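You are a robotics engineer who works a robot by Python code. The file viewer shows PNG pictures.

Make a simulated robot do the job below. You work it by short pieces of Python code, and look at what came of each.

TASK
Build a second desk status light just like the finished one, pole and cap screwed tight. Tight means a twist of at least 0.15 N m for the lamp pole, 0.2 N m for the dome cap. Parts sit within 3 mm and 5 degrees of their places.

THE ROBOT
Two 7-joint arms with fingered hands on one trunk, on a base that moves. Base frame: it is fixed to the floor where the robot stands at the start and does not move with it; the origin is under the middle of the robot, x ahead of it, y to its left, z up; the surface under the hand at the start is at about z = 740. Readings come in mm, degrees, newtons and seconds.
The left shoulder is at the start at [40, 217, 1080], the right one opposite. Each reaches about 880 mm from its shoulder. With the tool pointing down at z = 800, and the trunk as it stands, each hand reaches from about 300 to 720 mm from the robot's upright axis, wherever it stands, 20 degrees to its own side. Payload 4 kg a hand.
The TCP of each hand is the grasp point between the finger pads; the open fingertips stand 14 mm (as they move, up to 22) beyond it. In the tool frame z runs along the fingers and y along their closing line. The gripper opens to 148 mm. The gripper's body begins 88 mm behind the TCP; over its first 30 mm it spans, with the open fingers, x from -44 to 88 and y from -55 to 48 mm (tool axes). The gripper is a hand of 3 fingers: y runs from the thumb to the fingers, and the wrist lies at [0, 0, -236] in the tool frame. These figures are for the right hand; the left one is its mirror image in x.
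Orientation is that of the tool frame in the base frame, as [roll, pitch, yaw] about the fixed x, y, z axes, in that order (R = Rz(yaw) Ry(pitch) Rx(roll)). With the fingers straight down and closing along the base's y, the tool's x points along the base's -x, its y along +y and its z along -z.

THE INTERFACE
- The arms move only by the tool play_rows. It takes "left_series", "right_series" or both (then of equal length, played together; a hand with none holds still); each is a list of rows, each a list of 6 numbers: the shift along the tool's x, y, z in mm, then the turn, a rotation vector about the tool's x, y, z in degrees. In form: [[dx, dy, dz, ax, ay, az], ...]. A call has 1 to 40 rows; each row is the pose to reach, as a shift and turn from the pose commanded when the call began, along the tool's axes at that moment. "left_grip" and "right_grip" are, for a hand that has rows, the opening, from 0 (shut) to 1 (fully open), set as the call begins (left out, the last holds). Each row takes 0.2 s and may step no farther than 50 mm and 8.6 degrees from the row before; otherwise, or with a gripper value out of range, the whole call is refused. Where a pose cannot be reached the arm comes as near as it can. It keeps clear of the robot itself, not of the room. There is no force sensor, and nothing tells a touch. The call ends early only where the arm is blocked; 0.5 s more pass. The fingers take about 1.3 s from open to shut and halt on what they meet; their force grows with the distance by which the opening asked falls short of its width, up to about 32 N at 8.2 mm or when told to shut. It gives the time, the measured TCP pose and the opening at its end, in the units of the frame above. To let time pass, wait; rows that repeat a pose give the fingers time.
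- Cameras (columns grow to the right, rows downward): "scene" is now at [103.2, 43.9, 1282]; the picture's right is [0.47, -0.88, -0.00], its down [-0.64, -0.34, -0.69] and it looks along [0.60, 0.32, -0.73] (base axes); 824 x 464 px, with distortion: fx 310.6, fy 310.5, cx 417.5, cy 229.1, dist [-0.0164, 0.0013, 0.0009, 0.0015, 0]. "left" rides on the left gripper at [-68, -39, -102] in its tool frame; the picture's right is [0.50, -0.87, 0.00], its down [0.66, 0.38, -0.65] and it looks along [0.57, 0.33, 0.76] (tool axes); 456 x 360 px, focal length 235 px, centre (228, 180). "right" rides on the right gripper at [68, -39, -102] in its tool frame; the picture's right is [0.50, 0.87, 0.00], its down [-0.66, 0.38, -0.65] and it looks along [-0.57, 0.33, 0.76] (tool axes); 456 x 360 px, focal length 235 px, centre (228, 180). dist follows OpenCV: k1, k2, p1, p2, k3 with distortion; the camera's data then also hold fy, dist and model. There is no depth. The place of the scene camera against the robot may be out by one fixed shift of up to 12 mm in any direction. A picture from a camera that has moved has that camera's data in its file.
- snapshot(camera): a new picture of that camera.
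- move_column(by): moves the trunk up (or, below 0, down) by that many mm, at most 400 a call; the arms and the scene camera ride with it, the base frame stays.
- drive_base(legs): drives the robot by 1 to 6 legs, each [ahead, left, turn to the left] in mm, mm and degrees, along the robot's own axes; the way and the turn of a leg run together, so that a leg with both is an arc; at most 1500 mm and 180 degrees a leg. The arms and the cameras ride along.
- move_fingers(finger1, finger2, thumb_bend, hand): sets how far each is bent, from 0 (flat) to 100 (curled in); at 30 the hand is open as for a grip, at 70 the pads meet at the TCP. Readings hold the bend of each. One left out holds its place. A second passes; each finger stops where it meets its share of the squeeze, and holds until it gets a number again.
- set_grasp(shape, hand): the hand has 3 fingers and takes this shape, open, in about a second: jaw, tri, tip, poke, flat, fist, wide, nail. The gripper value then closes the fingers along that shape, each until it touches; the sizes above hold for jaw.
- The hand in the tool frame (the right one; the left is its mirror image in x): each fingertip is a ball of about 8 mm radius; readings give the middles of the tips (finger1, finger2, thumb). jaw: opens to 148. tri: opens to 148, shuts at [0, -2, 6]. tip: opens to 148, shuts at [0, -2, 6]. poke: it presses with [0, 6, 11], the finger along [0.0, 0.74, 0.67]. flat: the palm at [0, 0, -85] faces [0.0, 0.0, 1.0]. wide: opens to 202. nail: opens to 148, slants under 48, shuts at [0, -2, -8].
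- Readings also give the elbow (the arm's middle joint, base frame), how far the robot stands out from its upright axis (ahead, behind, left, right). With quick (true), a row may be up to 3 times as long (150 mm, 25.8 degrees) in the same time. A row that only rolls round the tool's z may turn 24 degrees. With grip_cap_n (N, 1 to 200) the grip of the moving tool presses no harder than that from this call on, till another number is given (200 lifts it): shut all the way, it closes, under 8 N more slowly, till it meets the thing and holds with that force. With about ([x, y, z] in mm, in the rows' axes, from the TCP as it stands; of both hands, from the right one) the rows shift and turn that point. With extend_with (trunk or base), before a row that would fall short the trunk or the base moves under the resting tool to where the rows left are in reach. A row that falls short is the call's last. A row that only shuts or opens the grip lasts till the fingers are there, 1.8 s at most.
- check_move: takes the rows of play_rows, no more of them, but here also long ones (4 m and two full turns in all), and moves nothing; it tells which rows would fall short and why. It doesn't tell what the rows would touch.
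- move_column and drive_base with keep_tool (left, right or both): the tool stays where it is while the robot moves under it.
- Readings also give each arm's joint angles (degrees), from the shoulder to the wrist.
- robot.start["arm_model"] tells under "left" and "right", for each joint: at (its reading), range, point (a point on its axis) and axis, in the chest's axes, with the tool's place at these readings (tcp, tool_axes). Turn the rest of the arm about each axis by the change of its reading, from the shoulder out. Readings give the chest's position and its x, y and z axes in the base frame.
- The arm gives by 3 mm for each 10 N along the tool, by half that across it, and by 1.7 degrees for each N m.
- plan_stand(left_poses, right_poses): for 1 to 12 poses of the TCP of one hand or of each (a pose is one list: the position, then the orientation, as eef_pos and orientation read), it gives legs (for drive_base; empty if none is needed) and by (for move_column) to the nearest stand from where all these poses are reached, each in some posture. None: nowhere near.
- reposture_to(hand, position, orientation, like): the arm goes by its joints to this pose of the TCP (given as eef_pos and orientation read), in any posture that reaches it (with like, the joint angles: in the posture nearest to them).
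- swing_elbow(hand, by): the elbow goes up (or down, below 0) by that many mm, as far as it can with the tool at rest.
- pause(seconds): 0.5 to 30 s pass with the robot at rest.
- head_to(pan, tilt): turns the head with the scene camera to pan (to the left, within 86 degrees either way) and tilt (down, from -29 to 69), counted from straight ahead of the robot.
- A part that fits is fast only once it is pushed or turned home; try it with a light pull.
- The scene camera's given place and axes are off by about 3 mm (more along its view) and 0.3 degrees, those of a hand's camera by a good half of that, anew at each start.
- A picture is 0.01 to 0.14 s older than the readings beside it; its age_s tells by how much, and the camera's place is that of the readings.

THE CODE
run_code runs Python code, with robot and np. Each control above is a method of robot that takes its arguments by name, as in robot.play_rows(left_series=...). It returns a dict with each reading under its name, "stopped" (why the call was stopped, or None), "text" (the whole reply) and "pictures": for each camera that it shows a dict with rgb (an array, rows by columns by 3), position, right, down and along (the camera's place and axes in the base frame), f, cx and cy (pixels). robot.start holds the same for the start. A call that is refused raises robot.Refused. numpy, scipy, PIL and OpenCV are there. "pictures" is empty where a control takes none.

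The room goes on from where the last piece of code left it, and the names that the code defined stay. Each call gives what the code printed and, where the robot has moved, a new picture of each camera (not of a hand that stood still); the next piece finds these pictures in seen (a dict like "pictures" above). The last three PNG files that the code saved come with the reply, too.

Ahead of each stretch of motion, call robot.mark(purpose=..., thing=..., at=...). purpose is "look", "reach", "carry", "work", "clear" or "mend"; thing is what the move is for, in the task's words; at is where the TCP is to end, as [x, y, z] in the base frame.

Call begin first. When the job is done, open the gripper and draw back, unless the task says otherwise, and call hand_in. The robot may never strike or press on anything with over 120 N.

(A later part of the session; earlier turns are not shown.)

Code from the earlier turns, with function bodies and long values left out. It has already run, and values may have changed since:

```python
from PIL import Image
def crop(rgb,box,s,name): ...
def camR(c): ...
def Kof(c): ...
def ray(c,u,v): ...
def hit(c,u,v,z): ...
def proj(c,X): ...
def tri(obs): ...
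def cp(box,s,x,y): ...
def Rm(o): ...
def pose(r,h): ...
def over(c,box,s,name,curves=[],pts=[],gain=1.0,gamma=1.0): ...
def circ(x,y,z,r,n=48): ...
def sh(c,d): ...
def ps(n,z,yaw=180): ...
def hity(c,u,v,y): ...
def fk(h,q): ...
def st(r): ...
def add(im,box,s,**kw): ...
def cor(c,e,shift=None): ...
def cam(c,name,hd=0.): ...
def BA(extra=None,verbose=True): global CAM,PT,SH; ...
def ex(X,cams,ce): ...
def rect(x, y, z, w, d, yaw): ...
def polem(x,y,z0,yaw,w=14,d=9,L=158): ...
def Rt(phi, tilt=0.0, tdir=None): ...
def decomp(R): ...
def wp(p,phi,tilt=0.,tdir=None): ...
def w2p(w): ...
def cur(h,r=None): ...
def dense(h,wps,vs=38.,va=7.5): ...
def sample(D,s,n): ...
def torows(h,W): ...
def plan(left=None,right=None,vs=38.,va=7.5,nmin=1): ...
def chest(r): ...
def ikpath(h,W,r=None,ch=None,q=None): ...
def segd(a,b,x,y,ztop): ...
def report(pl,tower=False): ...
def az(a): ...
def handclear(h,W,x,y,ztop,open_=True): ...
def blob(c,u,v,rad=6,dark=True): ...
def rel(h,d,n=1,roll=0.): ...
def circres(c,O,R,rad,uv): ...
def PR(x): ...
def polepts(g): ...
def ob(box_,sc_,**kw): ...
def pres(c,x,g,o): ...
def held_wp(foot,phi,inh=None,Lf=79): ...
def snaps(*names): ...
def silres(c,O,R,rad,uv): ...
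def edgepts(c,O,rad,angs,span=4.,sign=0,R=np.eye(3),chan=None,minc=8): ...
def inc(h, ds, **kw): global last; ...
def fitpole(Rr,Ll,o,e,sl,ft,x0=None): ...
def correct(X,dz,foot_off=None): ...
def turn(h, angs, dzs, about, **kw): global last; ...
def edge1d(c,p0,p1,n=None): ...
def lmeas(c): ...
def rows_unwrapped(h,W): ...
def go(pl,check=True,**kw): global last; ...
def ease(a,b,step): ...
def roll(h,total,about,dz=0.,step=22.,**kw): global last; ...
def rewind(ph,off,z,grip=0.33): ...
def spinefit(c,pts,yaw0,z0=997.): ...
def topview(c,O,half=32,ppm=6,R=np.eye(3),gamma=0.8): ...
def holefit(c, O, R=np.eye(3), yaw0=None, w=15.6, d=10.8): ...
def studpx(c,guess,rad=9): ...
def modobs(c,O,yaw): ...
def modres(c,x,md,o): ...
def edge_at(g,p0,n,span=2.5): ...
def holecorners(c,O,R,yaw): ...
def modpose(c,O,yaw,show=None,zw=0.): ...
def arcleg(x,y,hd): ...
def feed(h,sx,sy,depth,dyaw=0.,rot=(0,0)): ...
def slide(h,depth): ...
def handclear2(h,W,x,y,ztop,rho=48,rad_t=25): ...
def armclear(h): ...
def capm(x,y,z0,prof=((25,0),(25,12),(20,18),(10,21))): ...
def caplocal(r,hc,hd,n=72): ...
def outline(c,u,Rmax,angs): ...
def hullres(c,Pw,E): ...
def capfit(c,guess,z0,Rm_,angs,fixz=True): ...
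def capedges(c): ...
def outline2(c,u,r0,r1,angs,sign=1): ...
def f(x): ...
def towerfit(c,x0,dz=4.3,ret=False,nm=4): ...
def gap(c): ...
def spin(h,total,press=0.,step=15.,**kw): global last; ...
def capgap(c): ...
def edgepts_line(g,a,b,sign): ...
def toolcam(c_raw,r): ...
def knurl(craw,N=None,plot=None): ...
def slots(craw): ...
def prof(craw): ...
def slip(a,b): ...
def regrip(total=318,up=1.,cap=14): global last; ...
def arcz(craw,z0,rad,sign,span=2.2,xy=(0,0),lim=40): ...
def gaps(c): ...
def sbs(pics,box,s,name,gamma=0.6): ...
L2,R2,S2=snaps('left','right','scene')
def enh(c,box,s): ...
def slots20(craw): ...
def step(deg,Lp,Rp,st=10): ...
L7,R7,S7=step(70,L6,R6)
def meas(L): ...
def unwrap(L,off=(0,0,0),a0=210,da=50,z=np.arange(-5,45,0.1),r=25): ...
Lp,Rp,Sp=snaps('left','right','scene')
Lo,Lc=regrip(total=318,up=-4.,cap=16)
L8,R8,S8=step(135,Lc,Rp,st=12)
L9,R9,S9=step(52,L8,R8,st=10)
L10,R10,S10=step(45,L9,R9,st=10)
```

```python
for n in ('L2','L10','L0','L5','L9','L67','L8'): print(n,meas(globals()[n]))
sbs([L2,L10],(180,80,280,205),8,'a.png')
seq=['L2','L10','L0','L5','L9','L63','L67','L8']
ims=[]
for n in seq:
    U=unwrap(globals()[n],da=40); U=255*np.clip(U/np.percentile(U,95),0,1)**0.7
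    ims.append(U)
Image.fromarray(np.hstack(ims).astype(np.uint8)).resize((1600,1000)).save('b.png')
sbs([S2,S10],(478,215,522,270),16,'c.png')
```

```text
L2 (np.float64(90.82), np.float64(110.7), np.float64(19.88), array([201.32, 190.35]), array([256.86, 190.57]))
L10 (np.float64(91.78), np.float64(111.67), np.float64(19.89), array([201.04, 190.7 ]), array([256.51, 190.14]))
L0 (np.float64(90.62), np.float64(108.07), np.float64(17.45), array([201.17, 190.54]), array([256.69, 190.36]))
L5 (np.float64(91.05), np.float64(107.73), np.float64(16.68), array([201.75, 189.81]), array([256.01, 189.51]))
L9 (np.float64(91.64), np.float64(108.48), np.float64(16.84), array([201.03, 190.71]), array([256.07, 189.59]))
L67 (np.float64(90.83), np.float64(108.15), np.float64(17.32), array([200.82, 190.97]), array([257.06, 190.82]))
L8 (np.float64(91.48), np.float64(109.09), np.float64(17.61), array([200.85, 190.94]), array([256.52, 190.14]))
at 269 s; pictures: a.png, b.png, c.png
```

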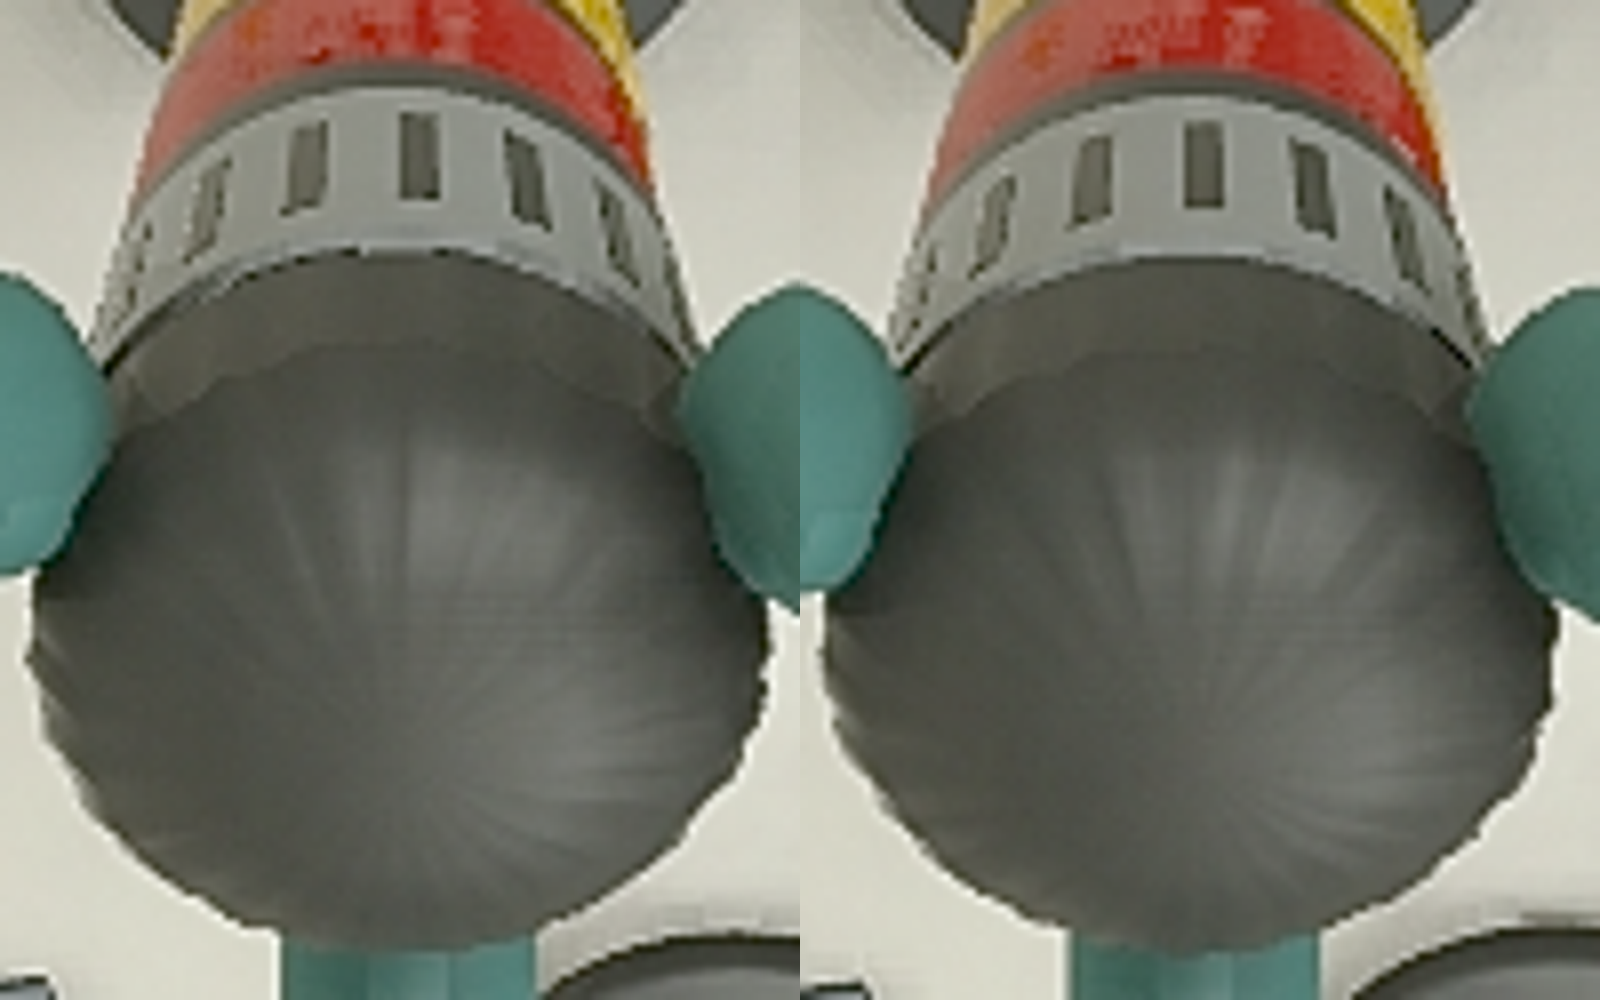

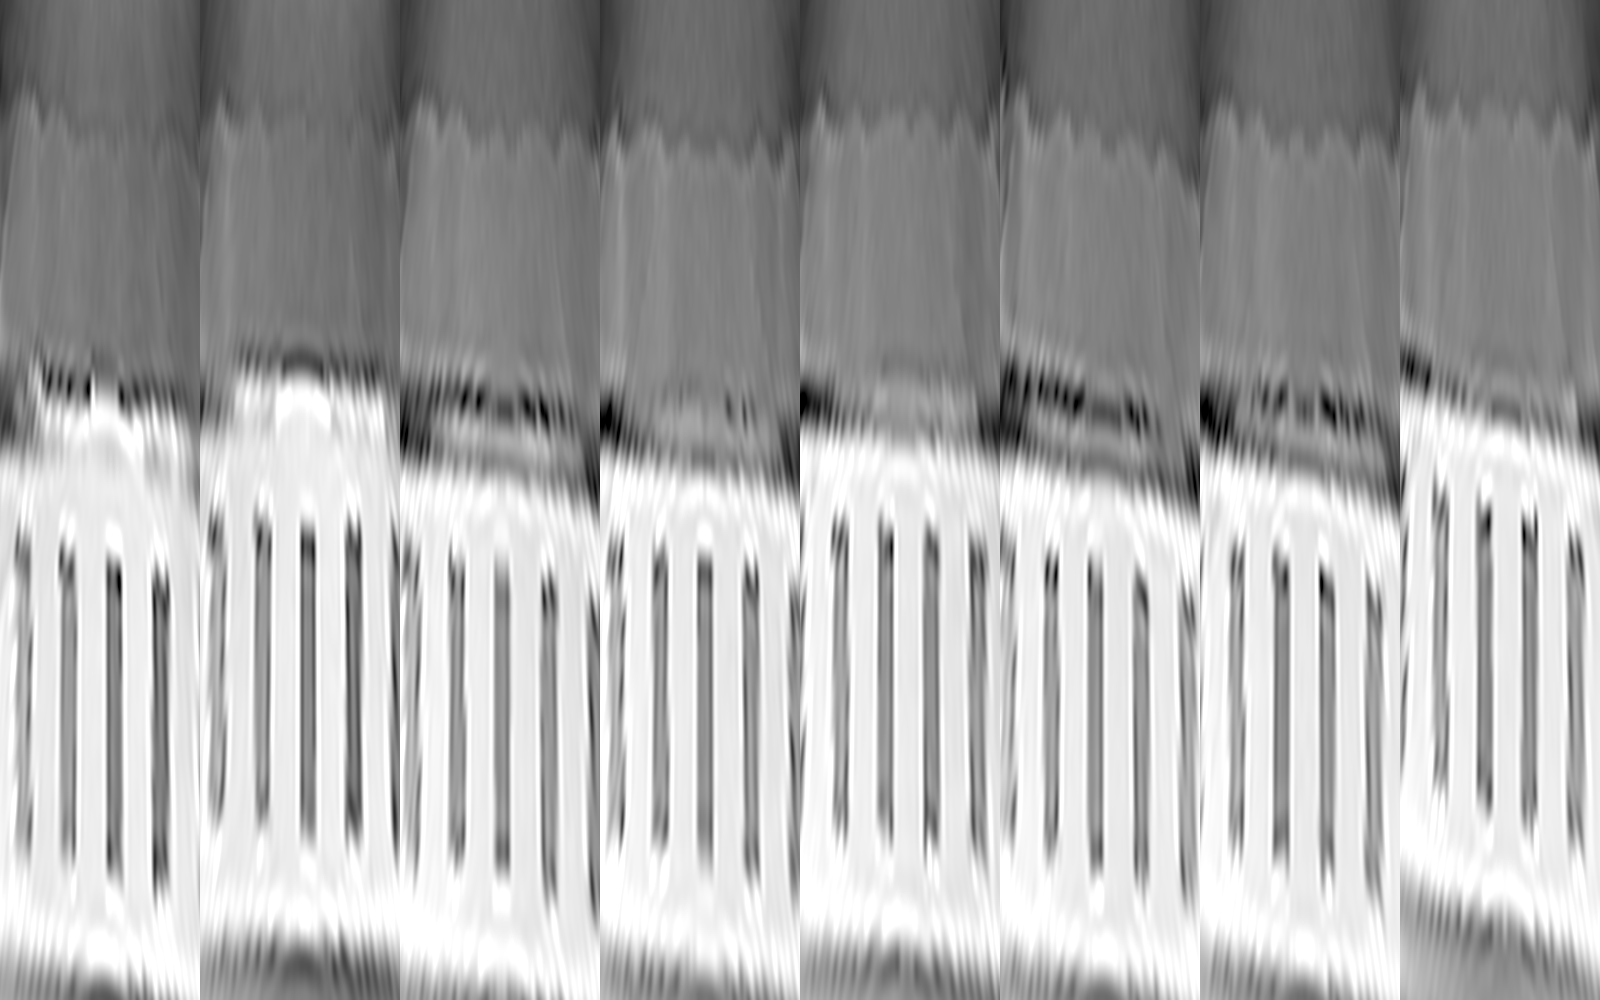

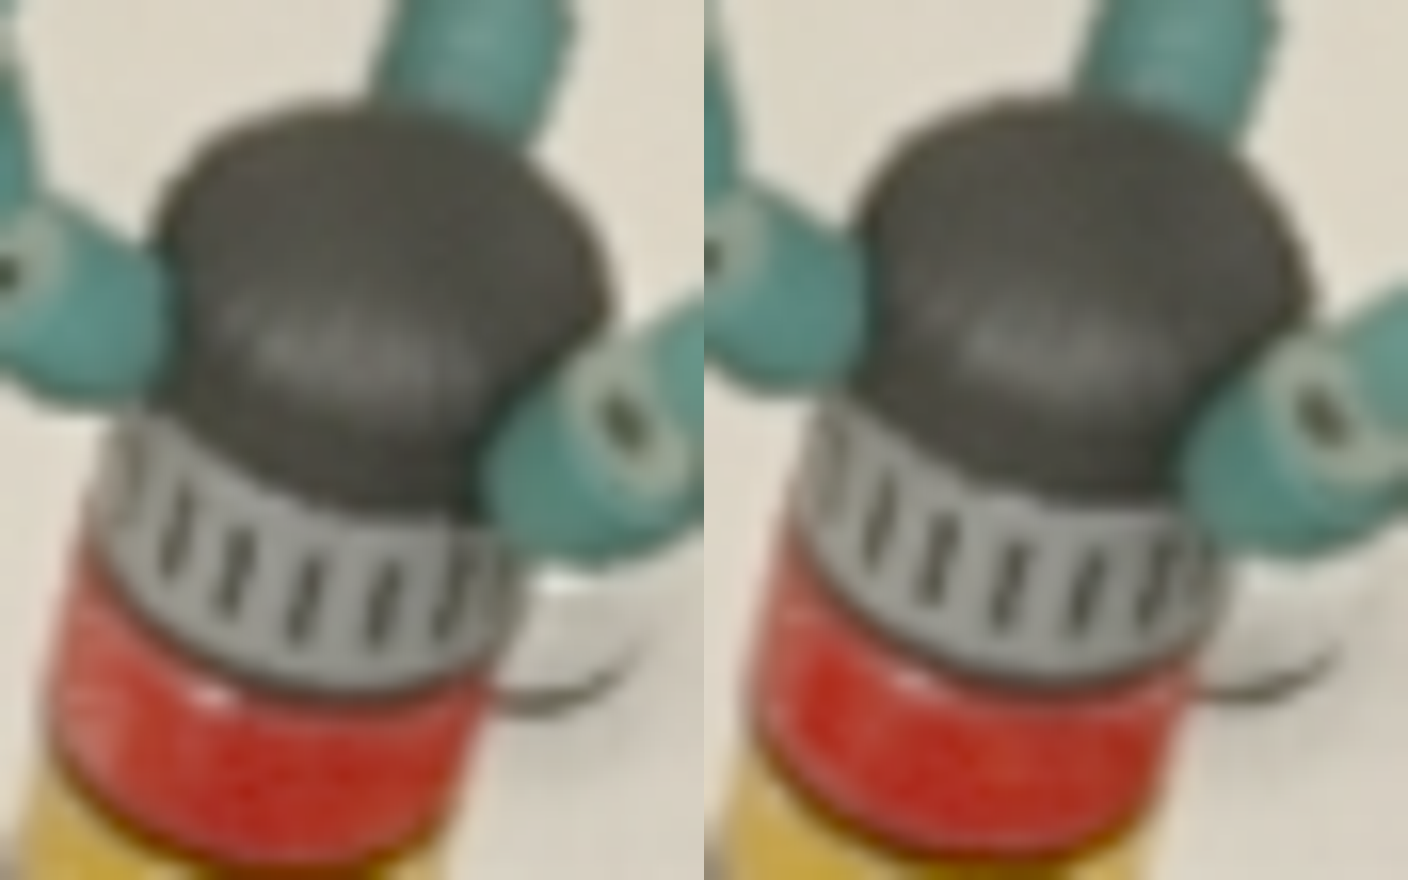

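```python
L11,R11,S11=step(82,L10,R10,st=10)
print(meas(L11))
```

```text
left [ 481.5  233.1 1016.8  -49.7    0.2   -0.2] w 44.2 q7 -160.1 [[-25.4, 15.2, 4.8], [24.6, 15.2, 5.8], [-0.3, -28.9, 4.9]] 
-7.6 expected if still -7.0 (0.0, 0.91, 0.91) [300.2  90. ] [150.   78.9] [180.0, -0.3, 40.3] [[6.2, 3.3, 5.0], [-3.6, 3.3, 5.9], [0.1, -5.1, 5.7]] [444.5, 194.9, 774.5]
(np.float64(90.98), np.float64(110.69), np.float64(19.71), array([201.13, 190.59]), array([256.41, 190.01]))
at 272 s; pictures: scene, left, a.png, b.png
```

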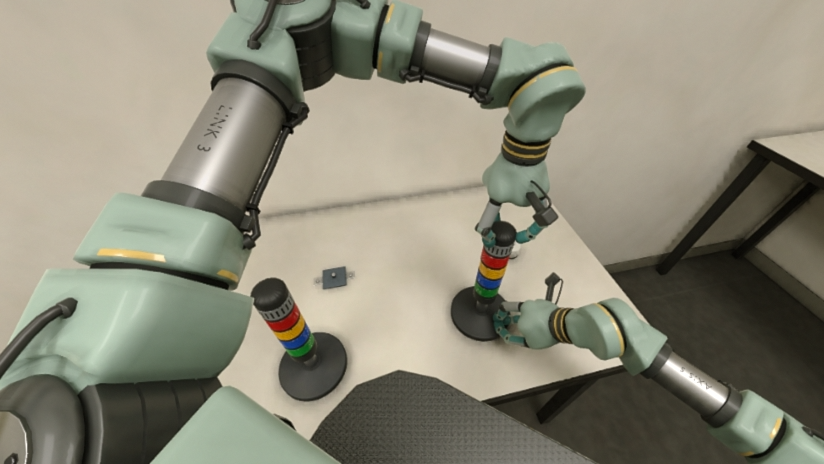

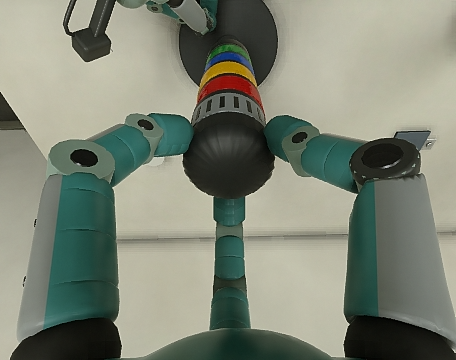

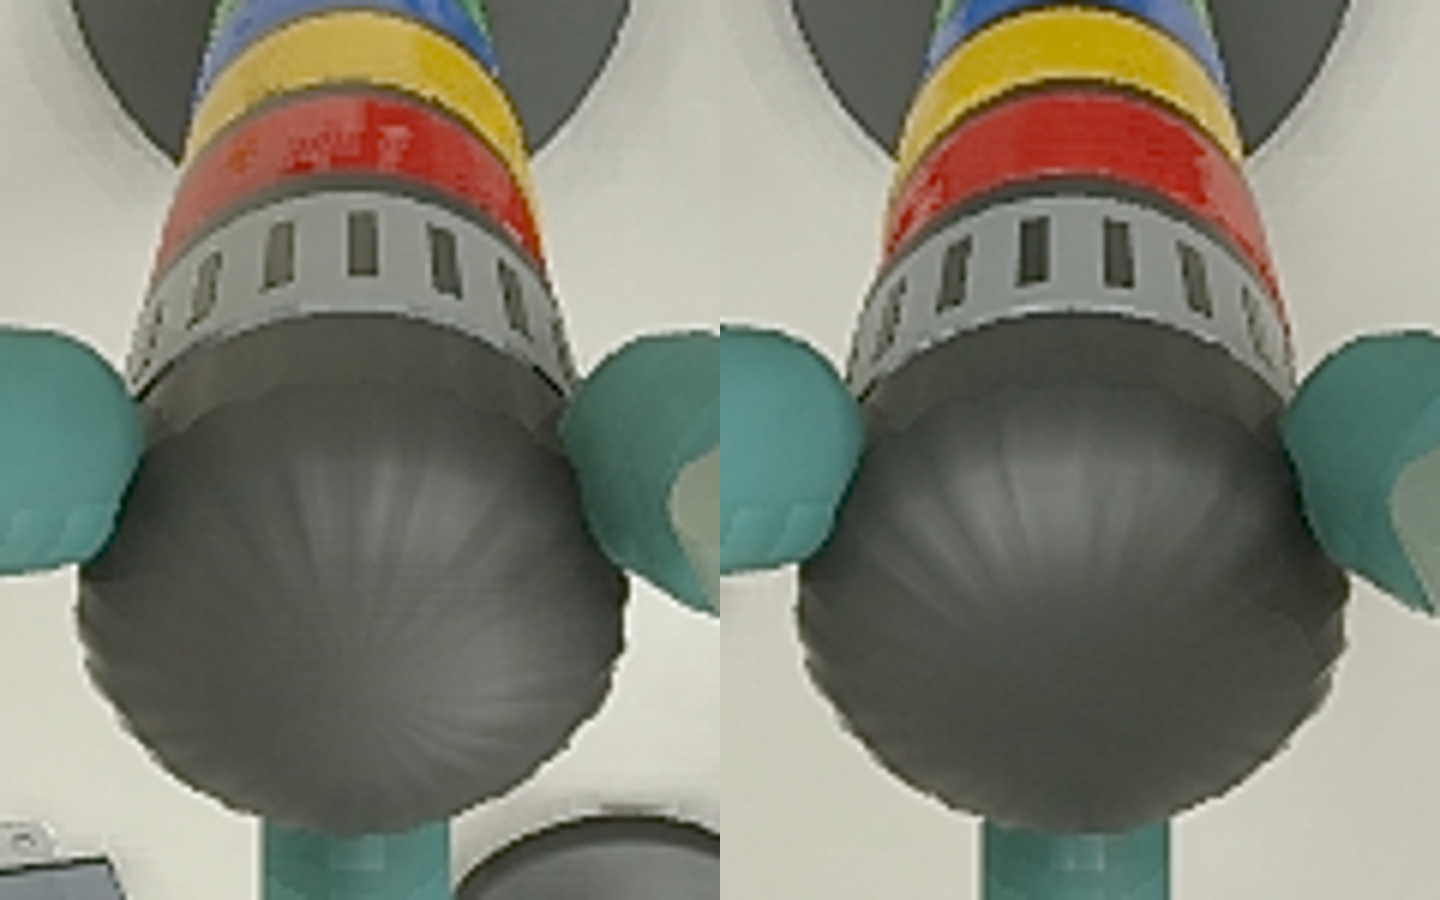

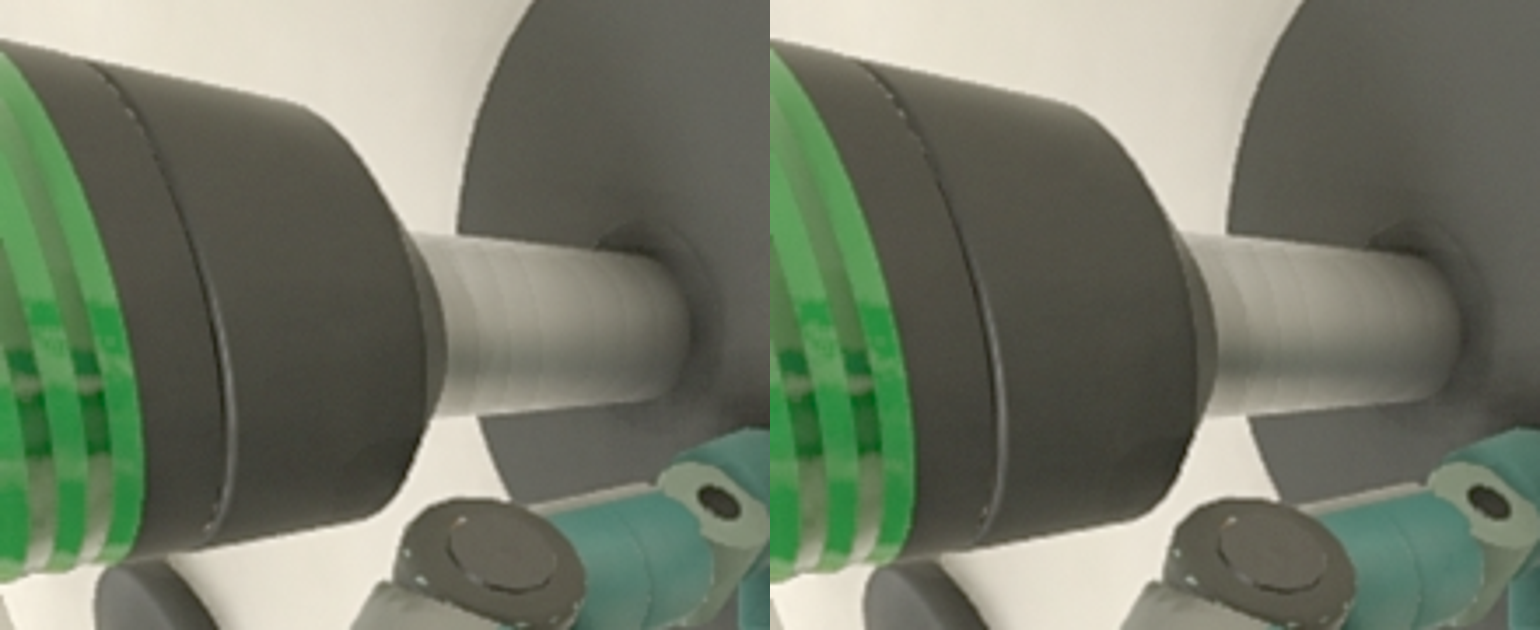

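```python
robot.mark(purpose="work",thing="dome cap",at=[481,232,1017])
Lo,Lc=regrip(total=318,up=0.,cap=16)
print(cur('left').round(1),slots20(Lo),slots20(Lc),meas(Lo))
L12,R12,S12=step(154,Lc,R11,st=12)
print(meas(L12))
```

```text
open [ 482.2  231.2 1017.8  268.6    0.1    0.1] 154.7
43.6 [[-26.1, 15.2, 5.4], [25.0, 13.9, 6.1], [0.3, -29.0, 5.7]]
[ 482.5  231.7 1017.3  268.5    0.2    0.1] 7.1 5.4 (np.float64(90.84), np.float64(108.37), np.float64(17.54), array([203.34, 187.82]), array([255.39, 188.74]))
left [ 480.5  231.7 1016.8  114.6    0.2    0.2] w 43.5 q7 3.1 [[-26.1, 15.2, 5.4], [25.2, 15.1, 5.5], [0.2, -28.8, 5.3]] 
-4.4 expected if still -4.6 (2.5, 0.74, 0.6) [299.71  90.  ] [150.    79.19] [179.7, -0.1, -155.4] [[6.2, 3.3, 5.0], [-3.6, 3.3, 5.9], [0.1, -5.1, 5.7]] [444.6, 194.8, 774.5]
(np.float64(90.67), np.float64(107.71), np.float64(17.05), array([201.85, 189.69]), array([255.51, 188.89]))
at 281 s; pictures: scene, left, a.png, b.png
```

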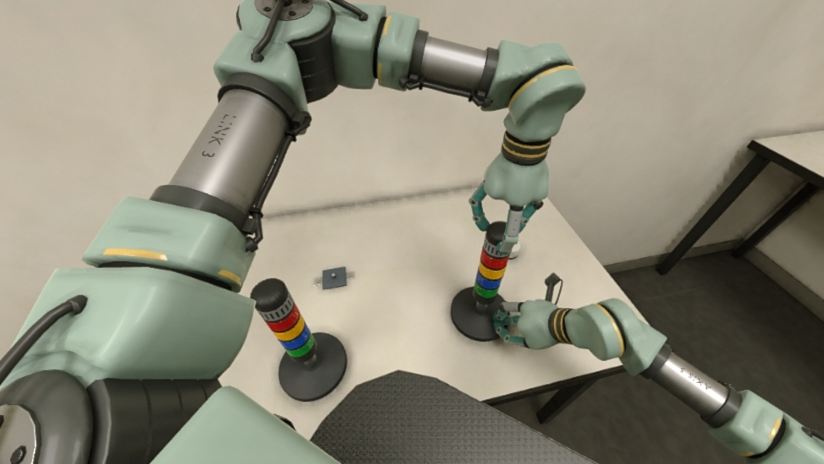

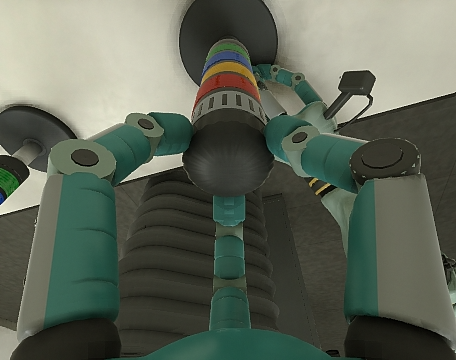

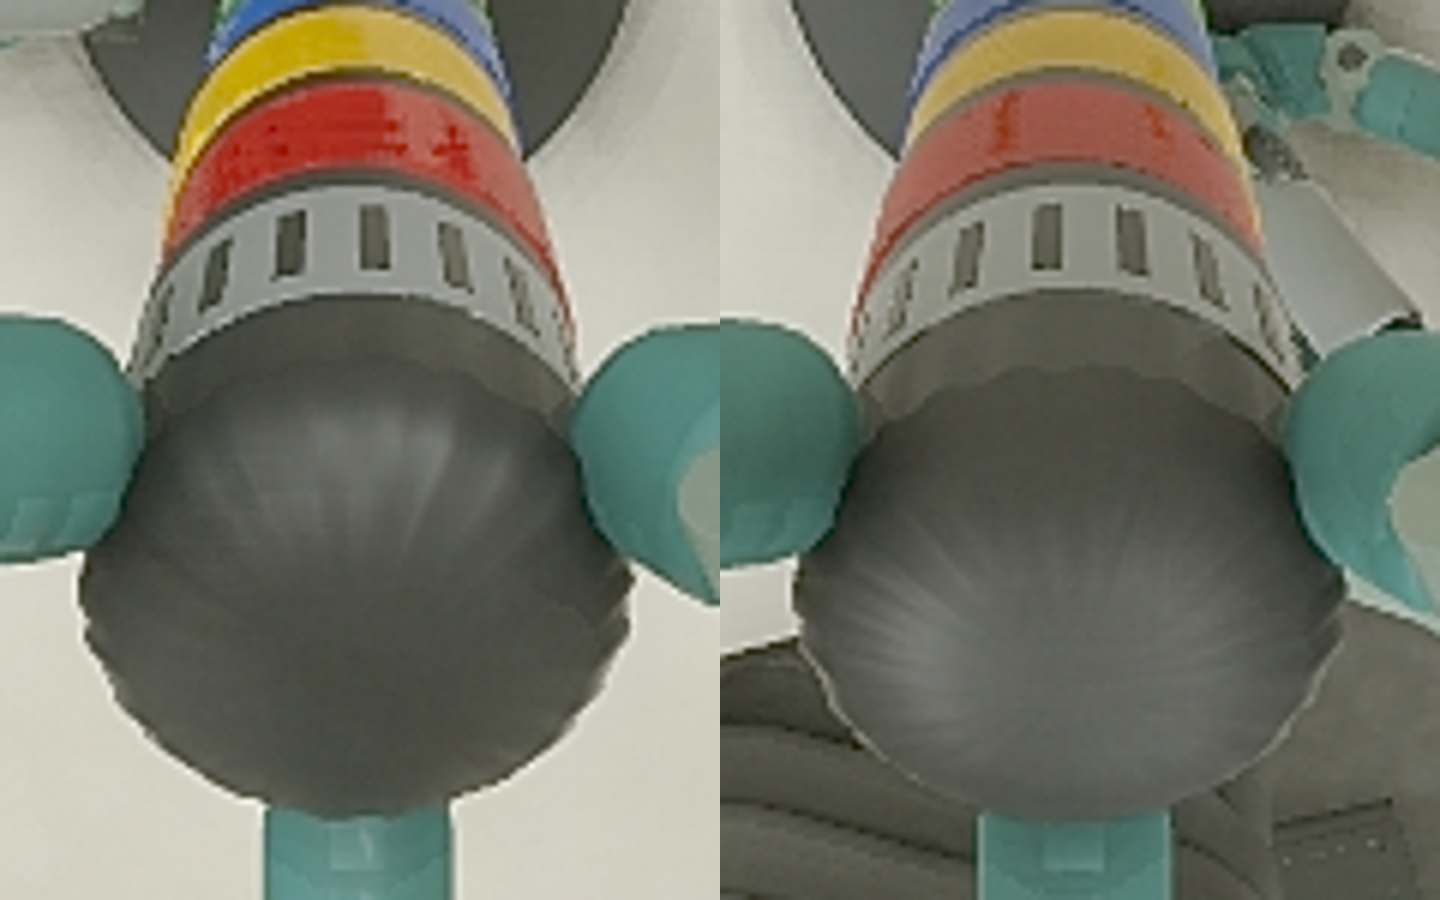

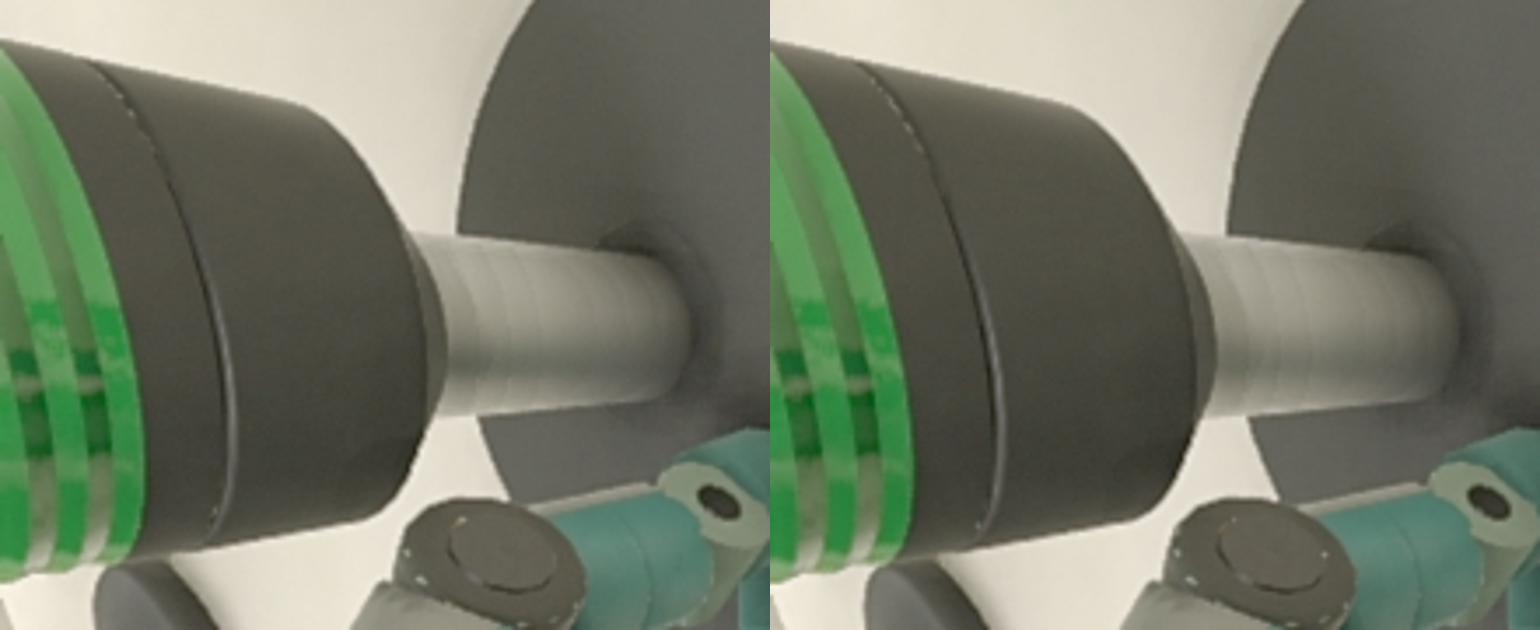

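```python
L13,R13,S13=step(82,L12,R12,st=10)
print(meas(L13))
```

```text
left [ 480.7  232.3 1016.8   32.8    0.4    0. ] w 43.5 q7 -78.6 [[-26.1, 15.2, 5.4], [25.2, 15.1, 5.5], [0.2, -28.8, 5.3]] 
2.6 expected if still 3.6 (0.0, 0.63, 0.63) [300.16  90.  ] [150.   79.1] [179.8, -0.4, 122.8] [[6.2, 3.3, 5.0], [-3.6, 3.3, 5.9], [0.1, -5.1, 5.7]] [444.6, 194.9, 774.5]
(np.float64(90.67), np.float64(109.68), np.float64(19.01), array([202.13, 189.34]), array([255.31, 188.63]))
at 284 s; pictures: scene, left, a.png, b.png
```

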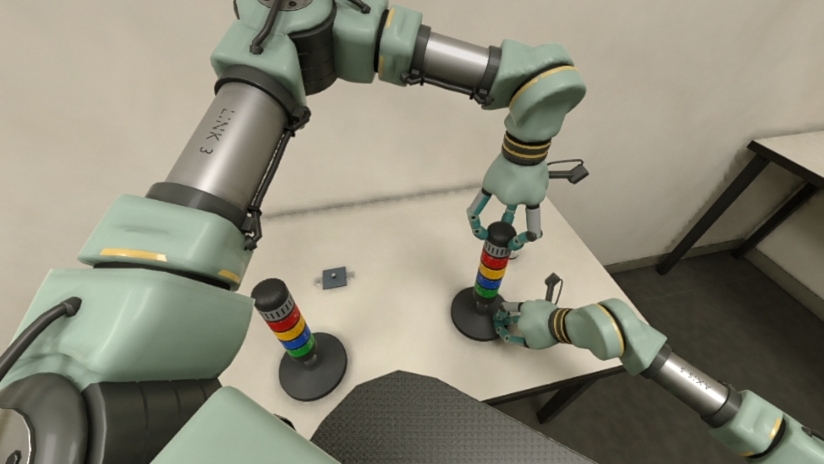

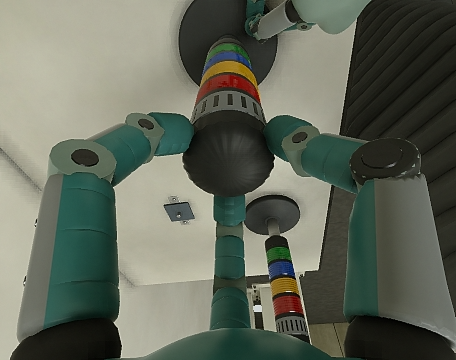

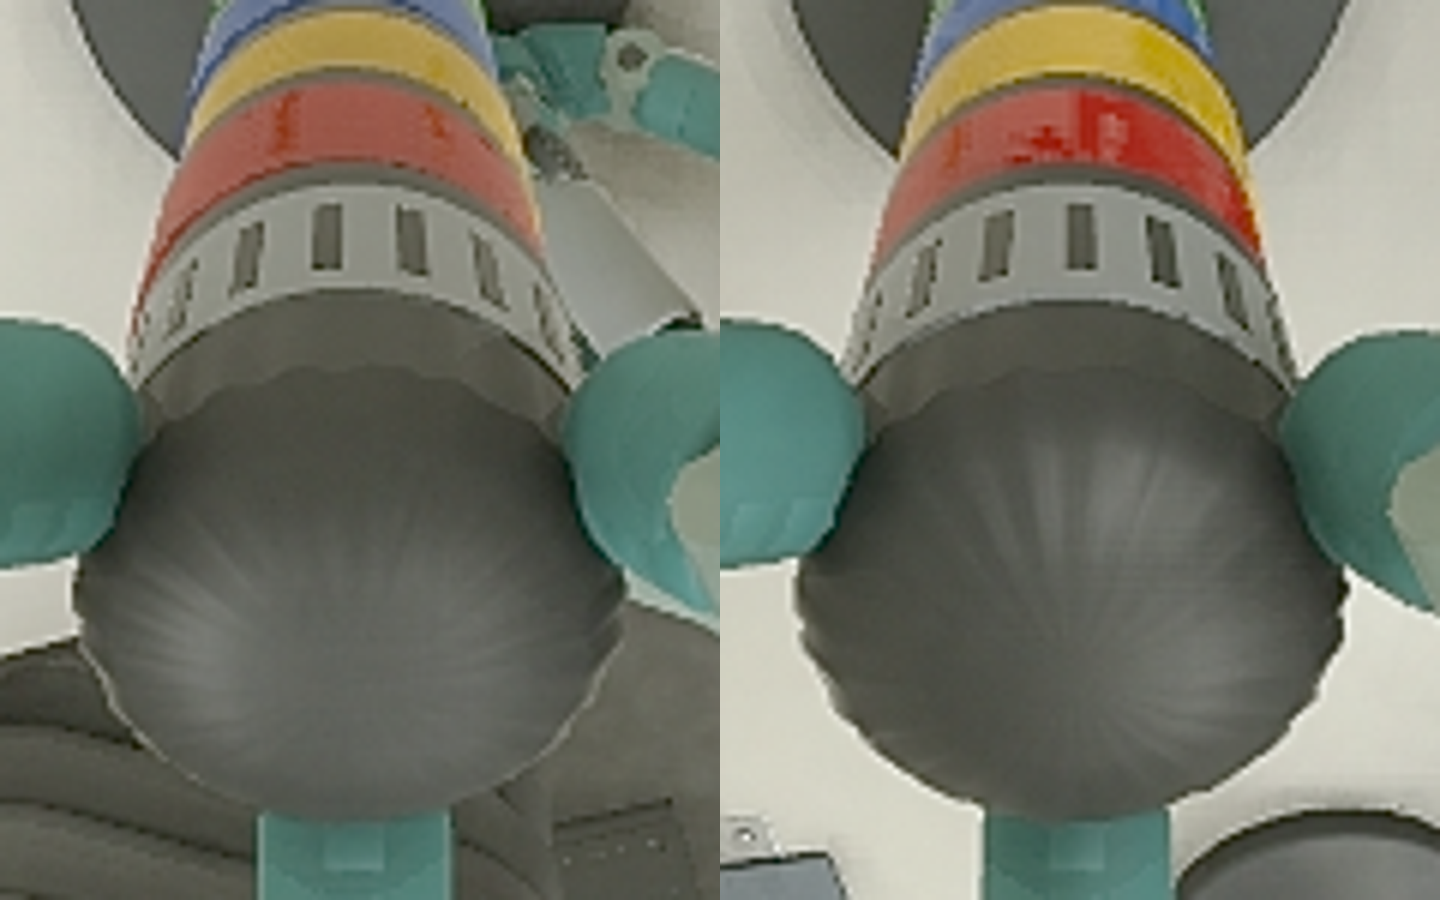

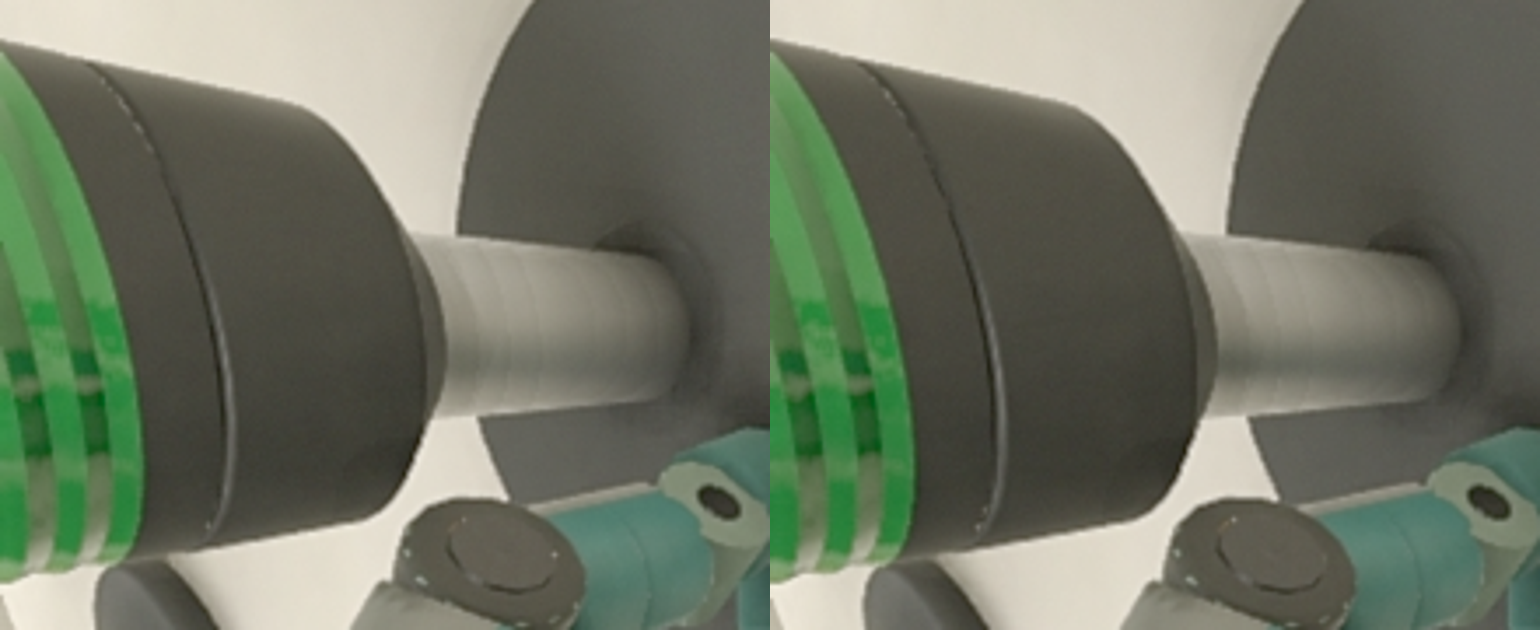

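```python
L14,R14,S14=step(82,L13,R13,st=10)
print(meas(L14))
```

```text
left [ 482.7  231.9 1016.4  -49.3    0.1   -0.3] w 43.9 q7 -159.9 [[-26.1, 15.2, 5.4], [25.2, 15.1, 5.5], [-0.3, -28.1, 5.4]] 
-8.4 expected if still -7.4 (0.5, 0.9, 0.88) [299.9  90. ] [150.    79.18] [179.9, -0.3, 40.7] [[6.2, 3.3, 5.0], [-3.6, 3.3, 5.9], [0.1, -5.1, 5.7]] [444.6, 194.9, 774.5]
(np.float64(91.64), np.float64(109.71), np.float64(18.07), array([202.03, 189.46]), array([255.16, 188.45]))
at 286 s; pictures: scene, left, a.png, b.png
```

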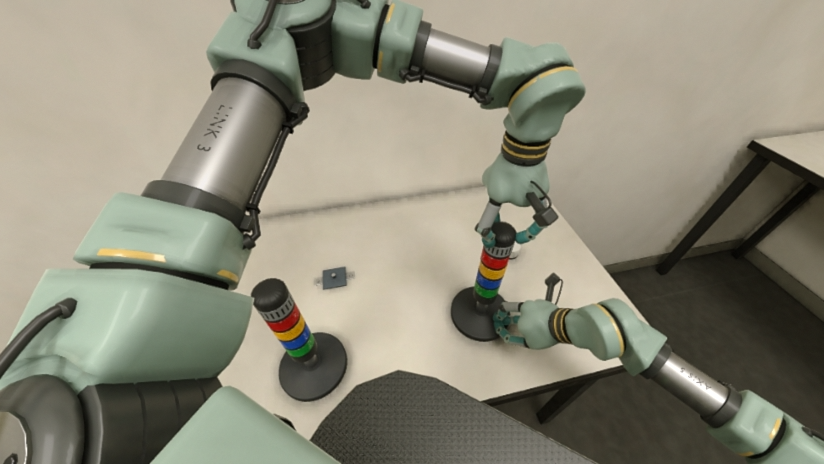

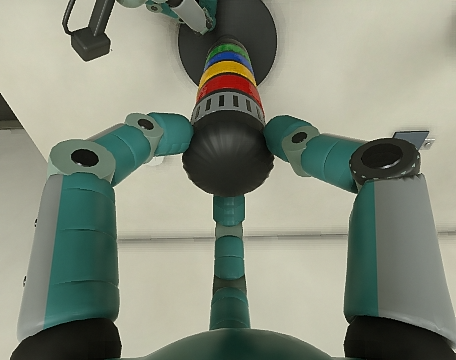

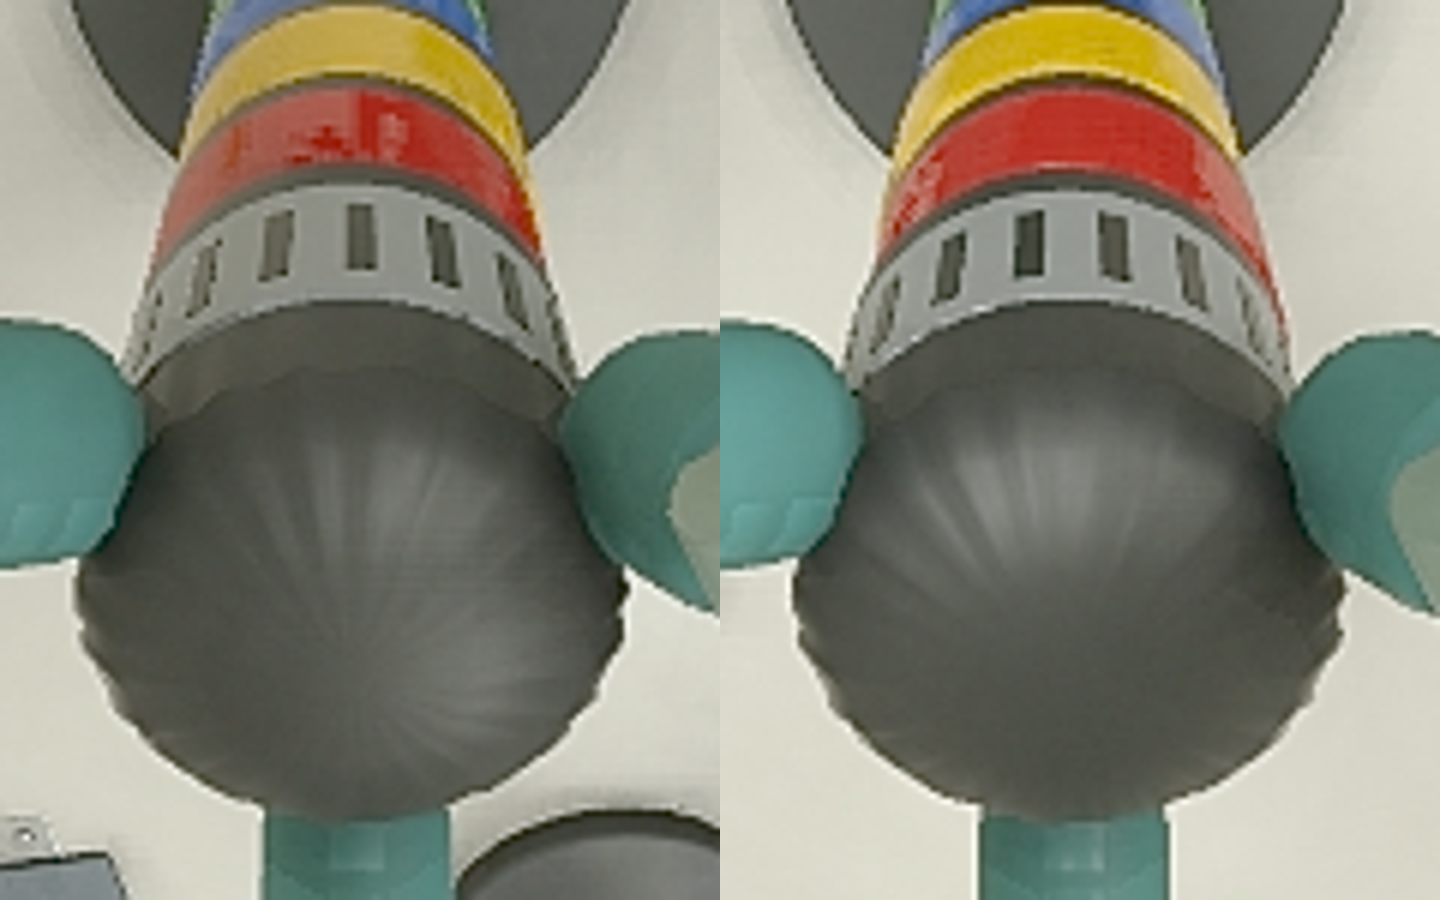

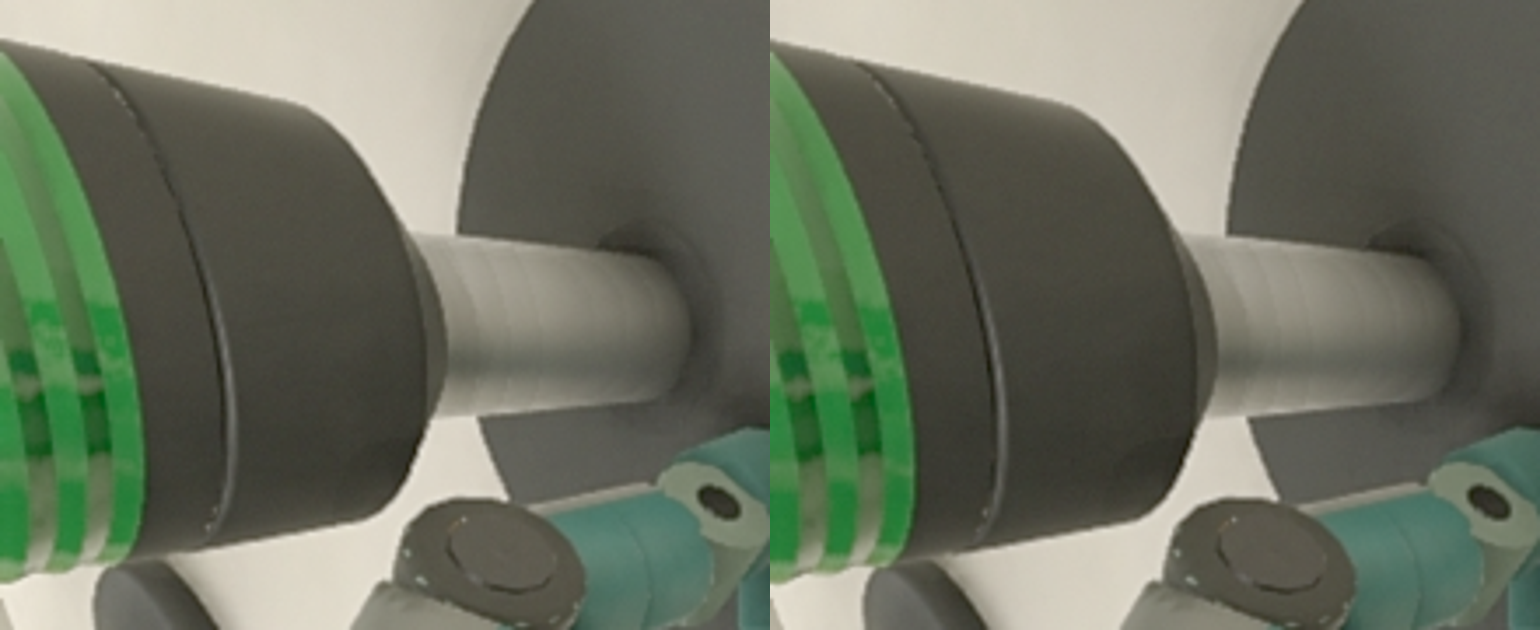

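```python
robot.mark(purpose="work",thing="dome cap",at=[481,232,1016])
Lo,Lc=regrip(total=318,up=-1.,cap=16)
print(cur('left').round(1),slots20(Lo),slots20(Lc),meas(Lo))
L15,R15,S15=step(154,Lc,R14,st=12)
print(meas(L15))
```

```text
open [ 482.6  232.4 1017.6  268.8    0.3   -0.1] 154.7
45.0 [[-26.2, 13.8, 4.9], [24.4, 15.0, 5.2], [-0.1, -29.4, 4.4]]
[ 481.2  231.1 1015.7  268.5    0.4   -0.1] 4.9 4.8 (np.float64(91.6), np.float64(108.7), np.float64(17.1), array([202.53, 188.83]), array([254.83, 188.03]))
left [ 480.8  230.9 1015.5  114.9   -0.2    0. ] w 44.3 q7 3.8 [[-25.4, 14.7, 4.9], [26.3, 15.0, 4.7], [-0.1, -29.4, 4.4]] 
5.6 expected if still -5.2 (-0.5, 0.36, 0.34) [299.58  90.  ] [150.    79.22] [-179.8, -0.1, -155.1] [[6.2, 3.3, 5.0], [-3.6, 3.3, 5.9], [0.1, -5.1, 5.7]] [444.6, 195.1, 775.3]
(np.float64(91.5), np.float64(108.88), np.float64(17.37), array([201.01, 190.73]), array([256.36, 189.95]))
at 296 s; pictures: scene, left, a.png, b.png
```

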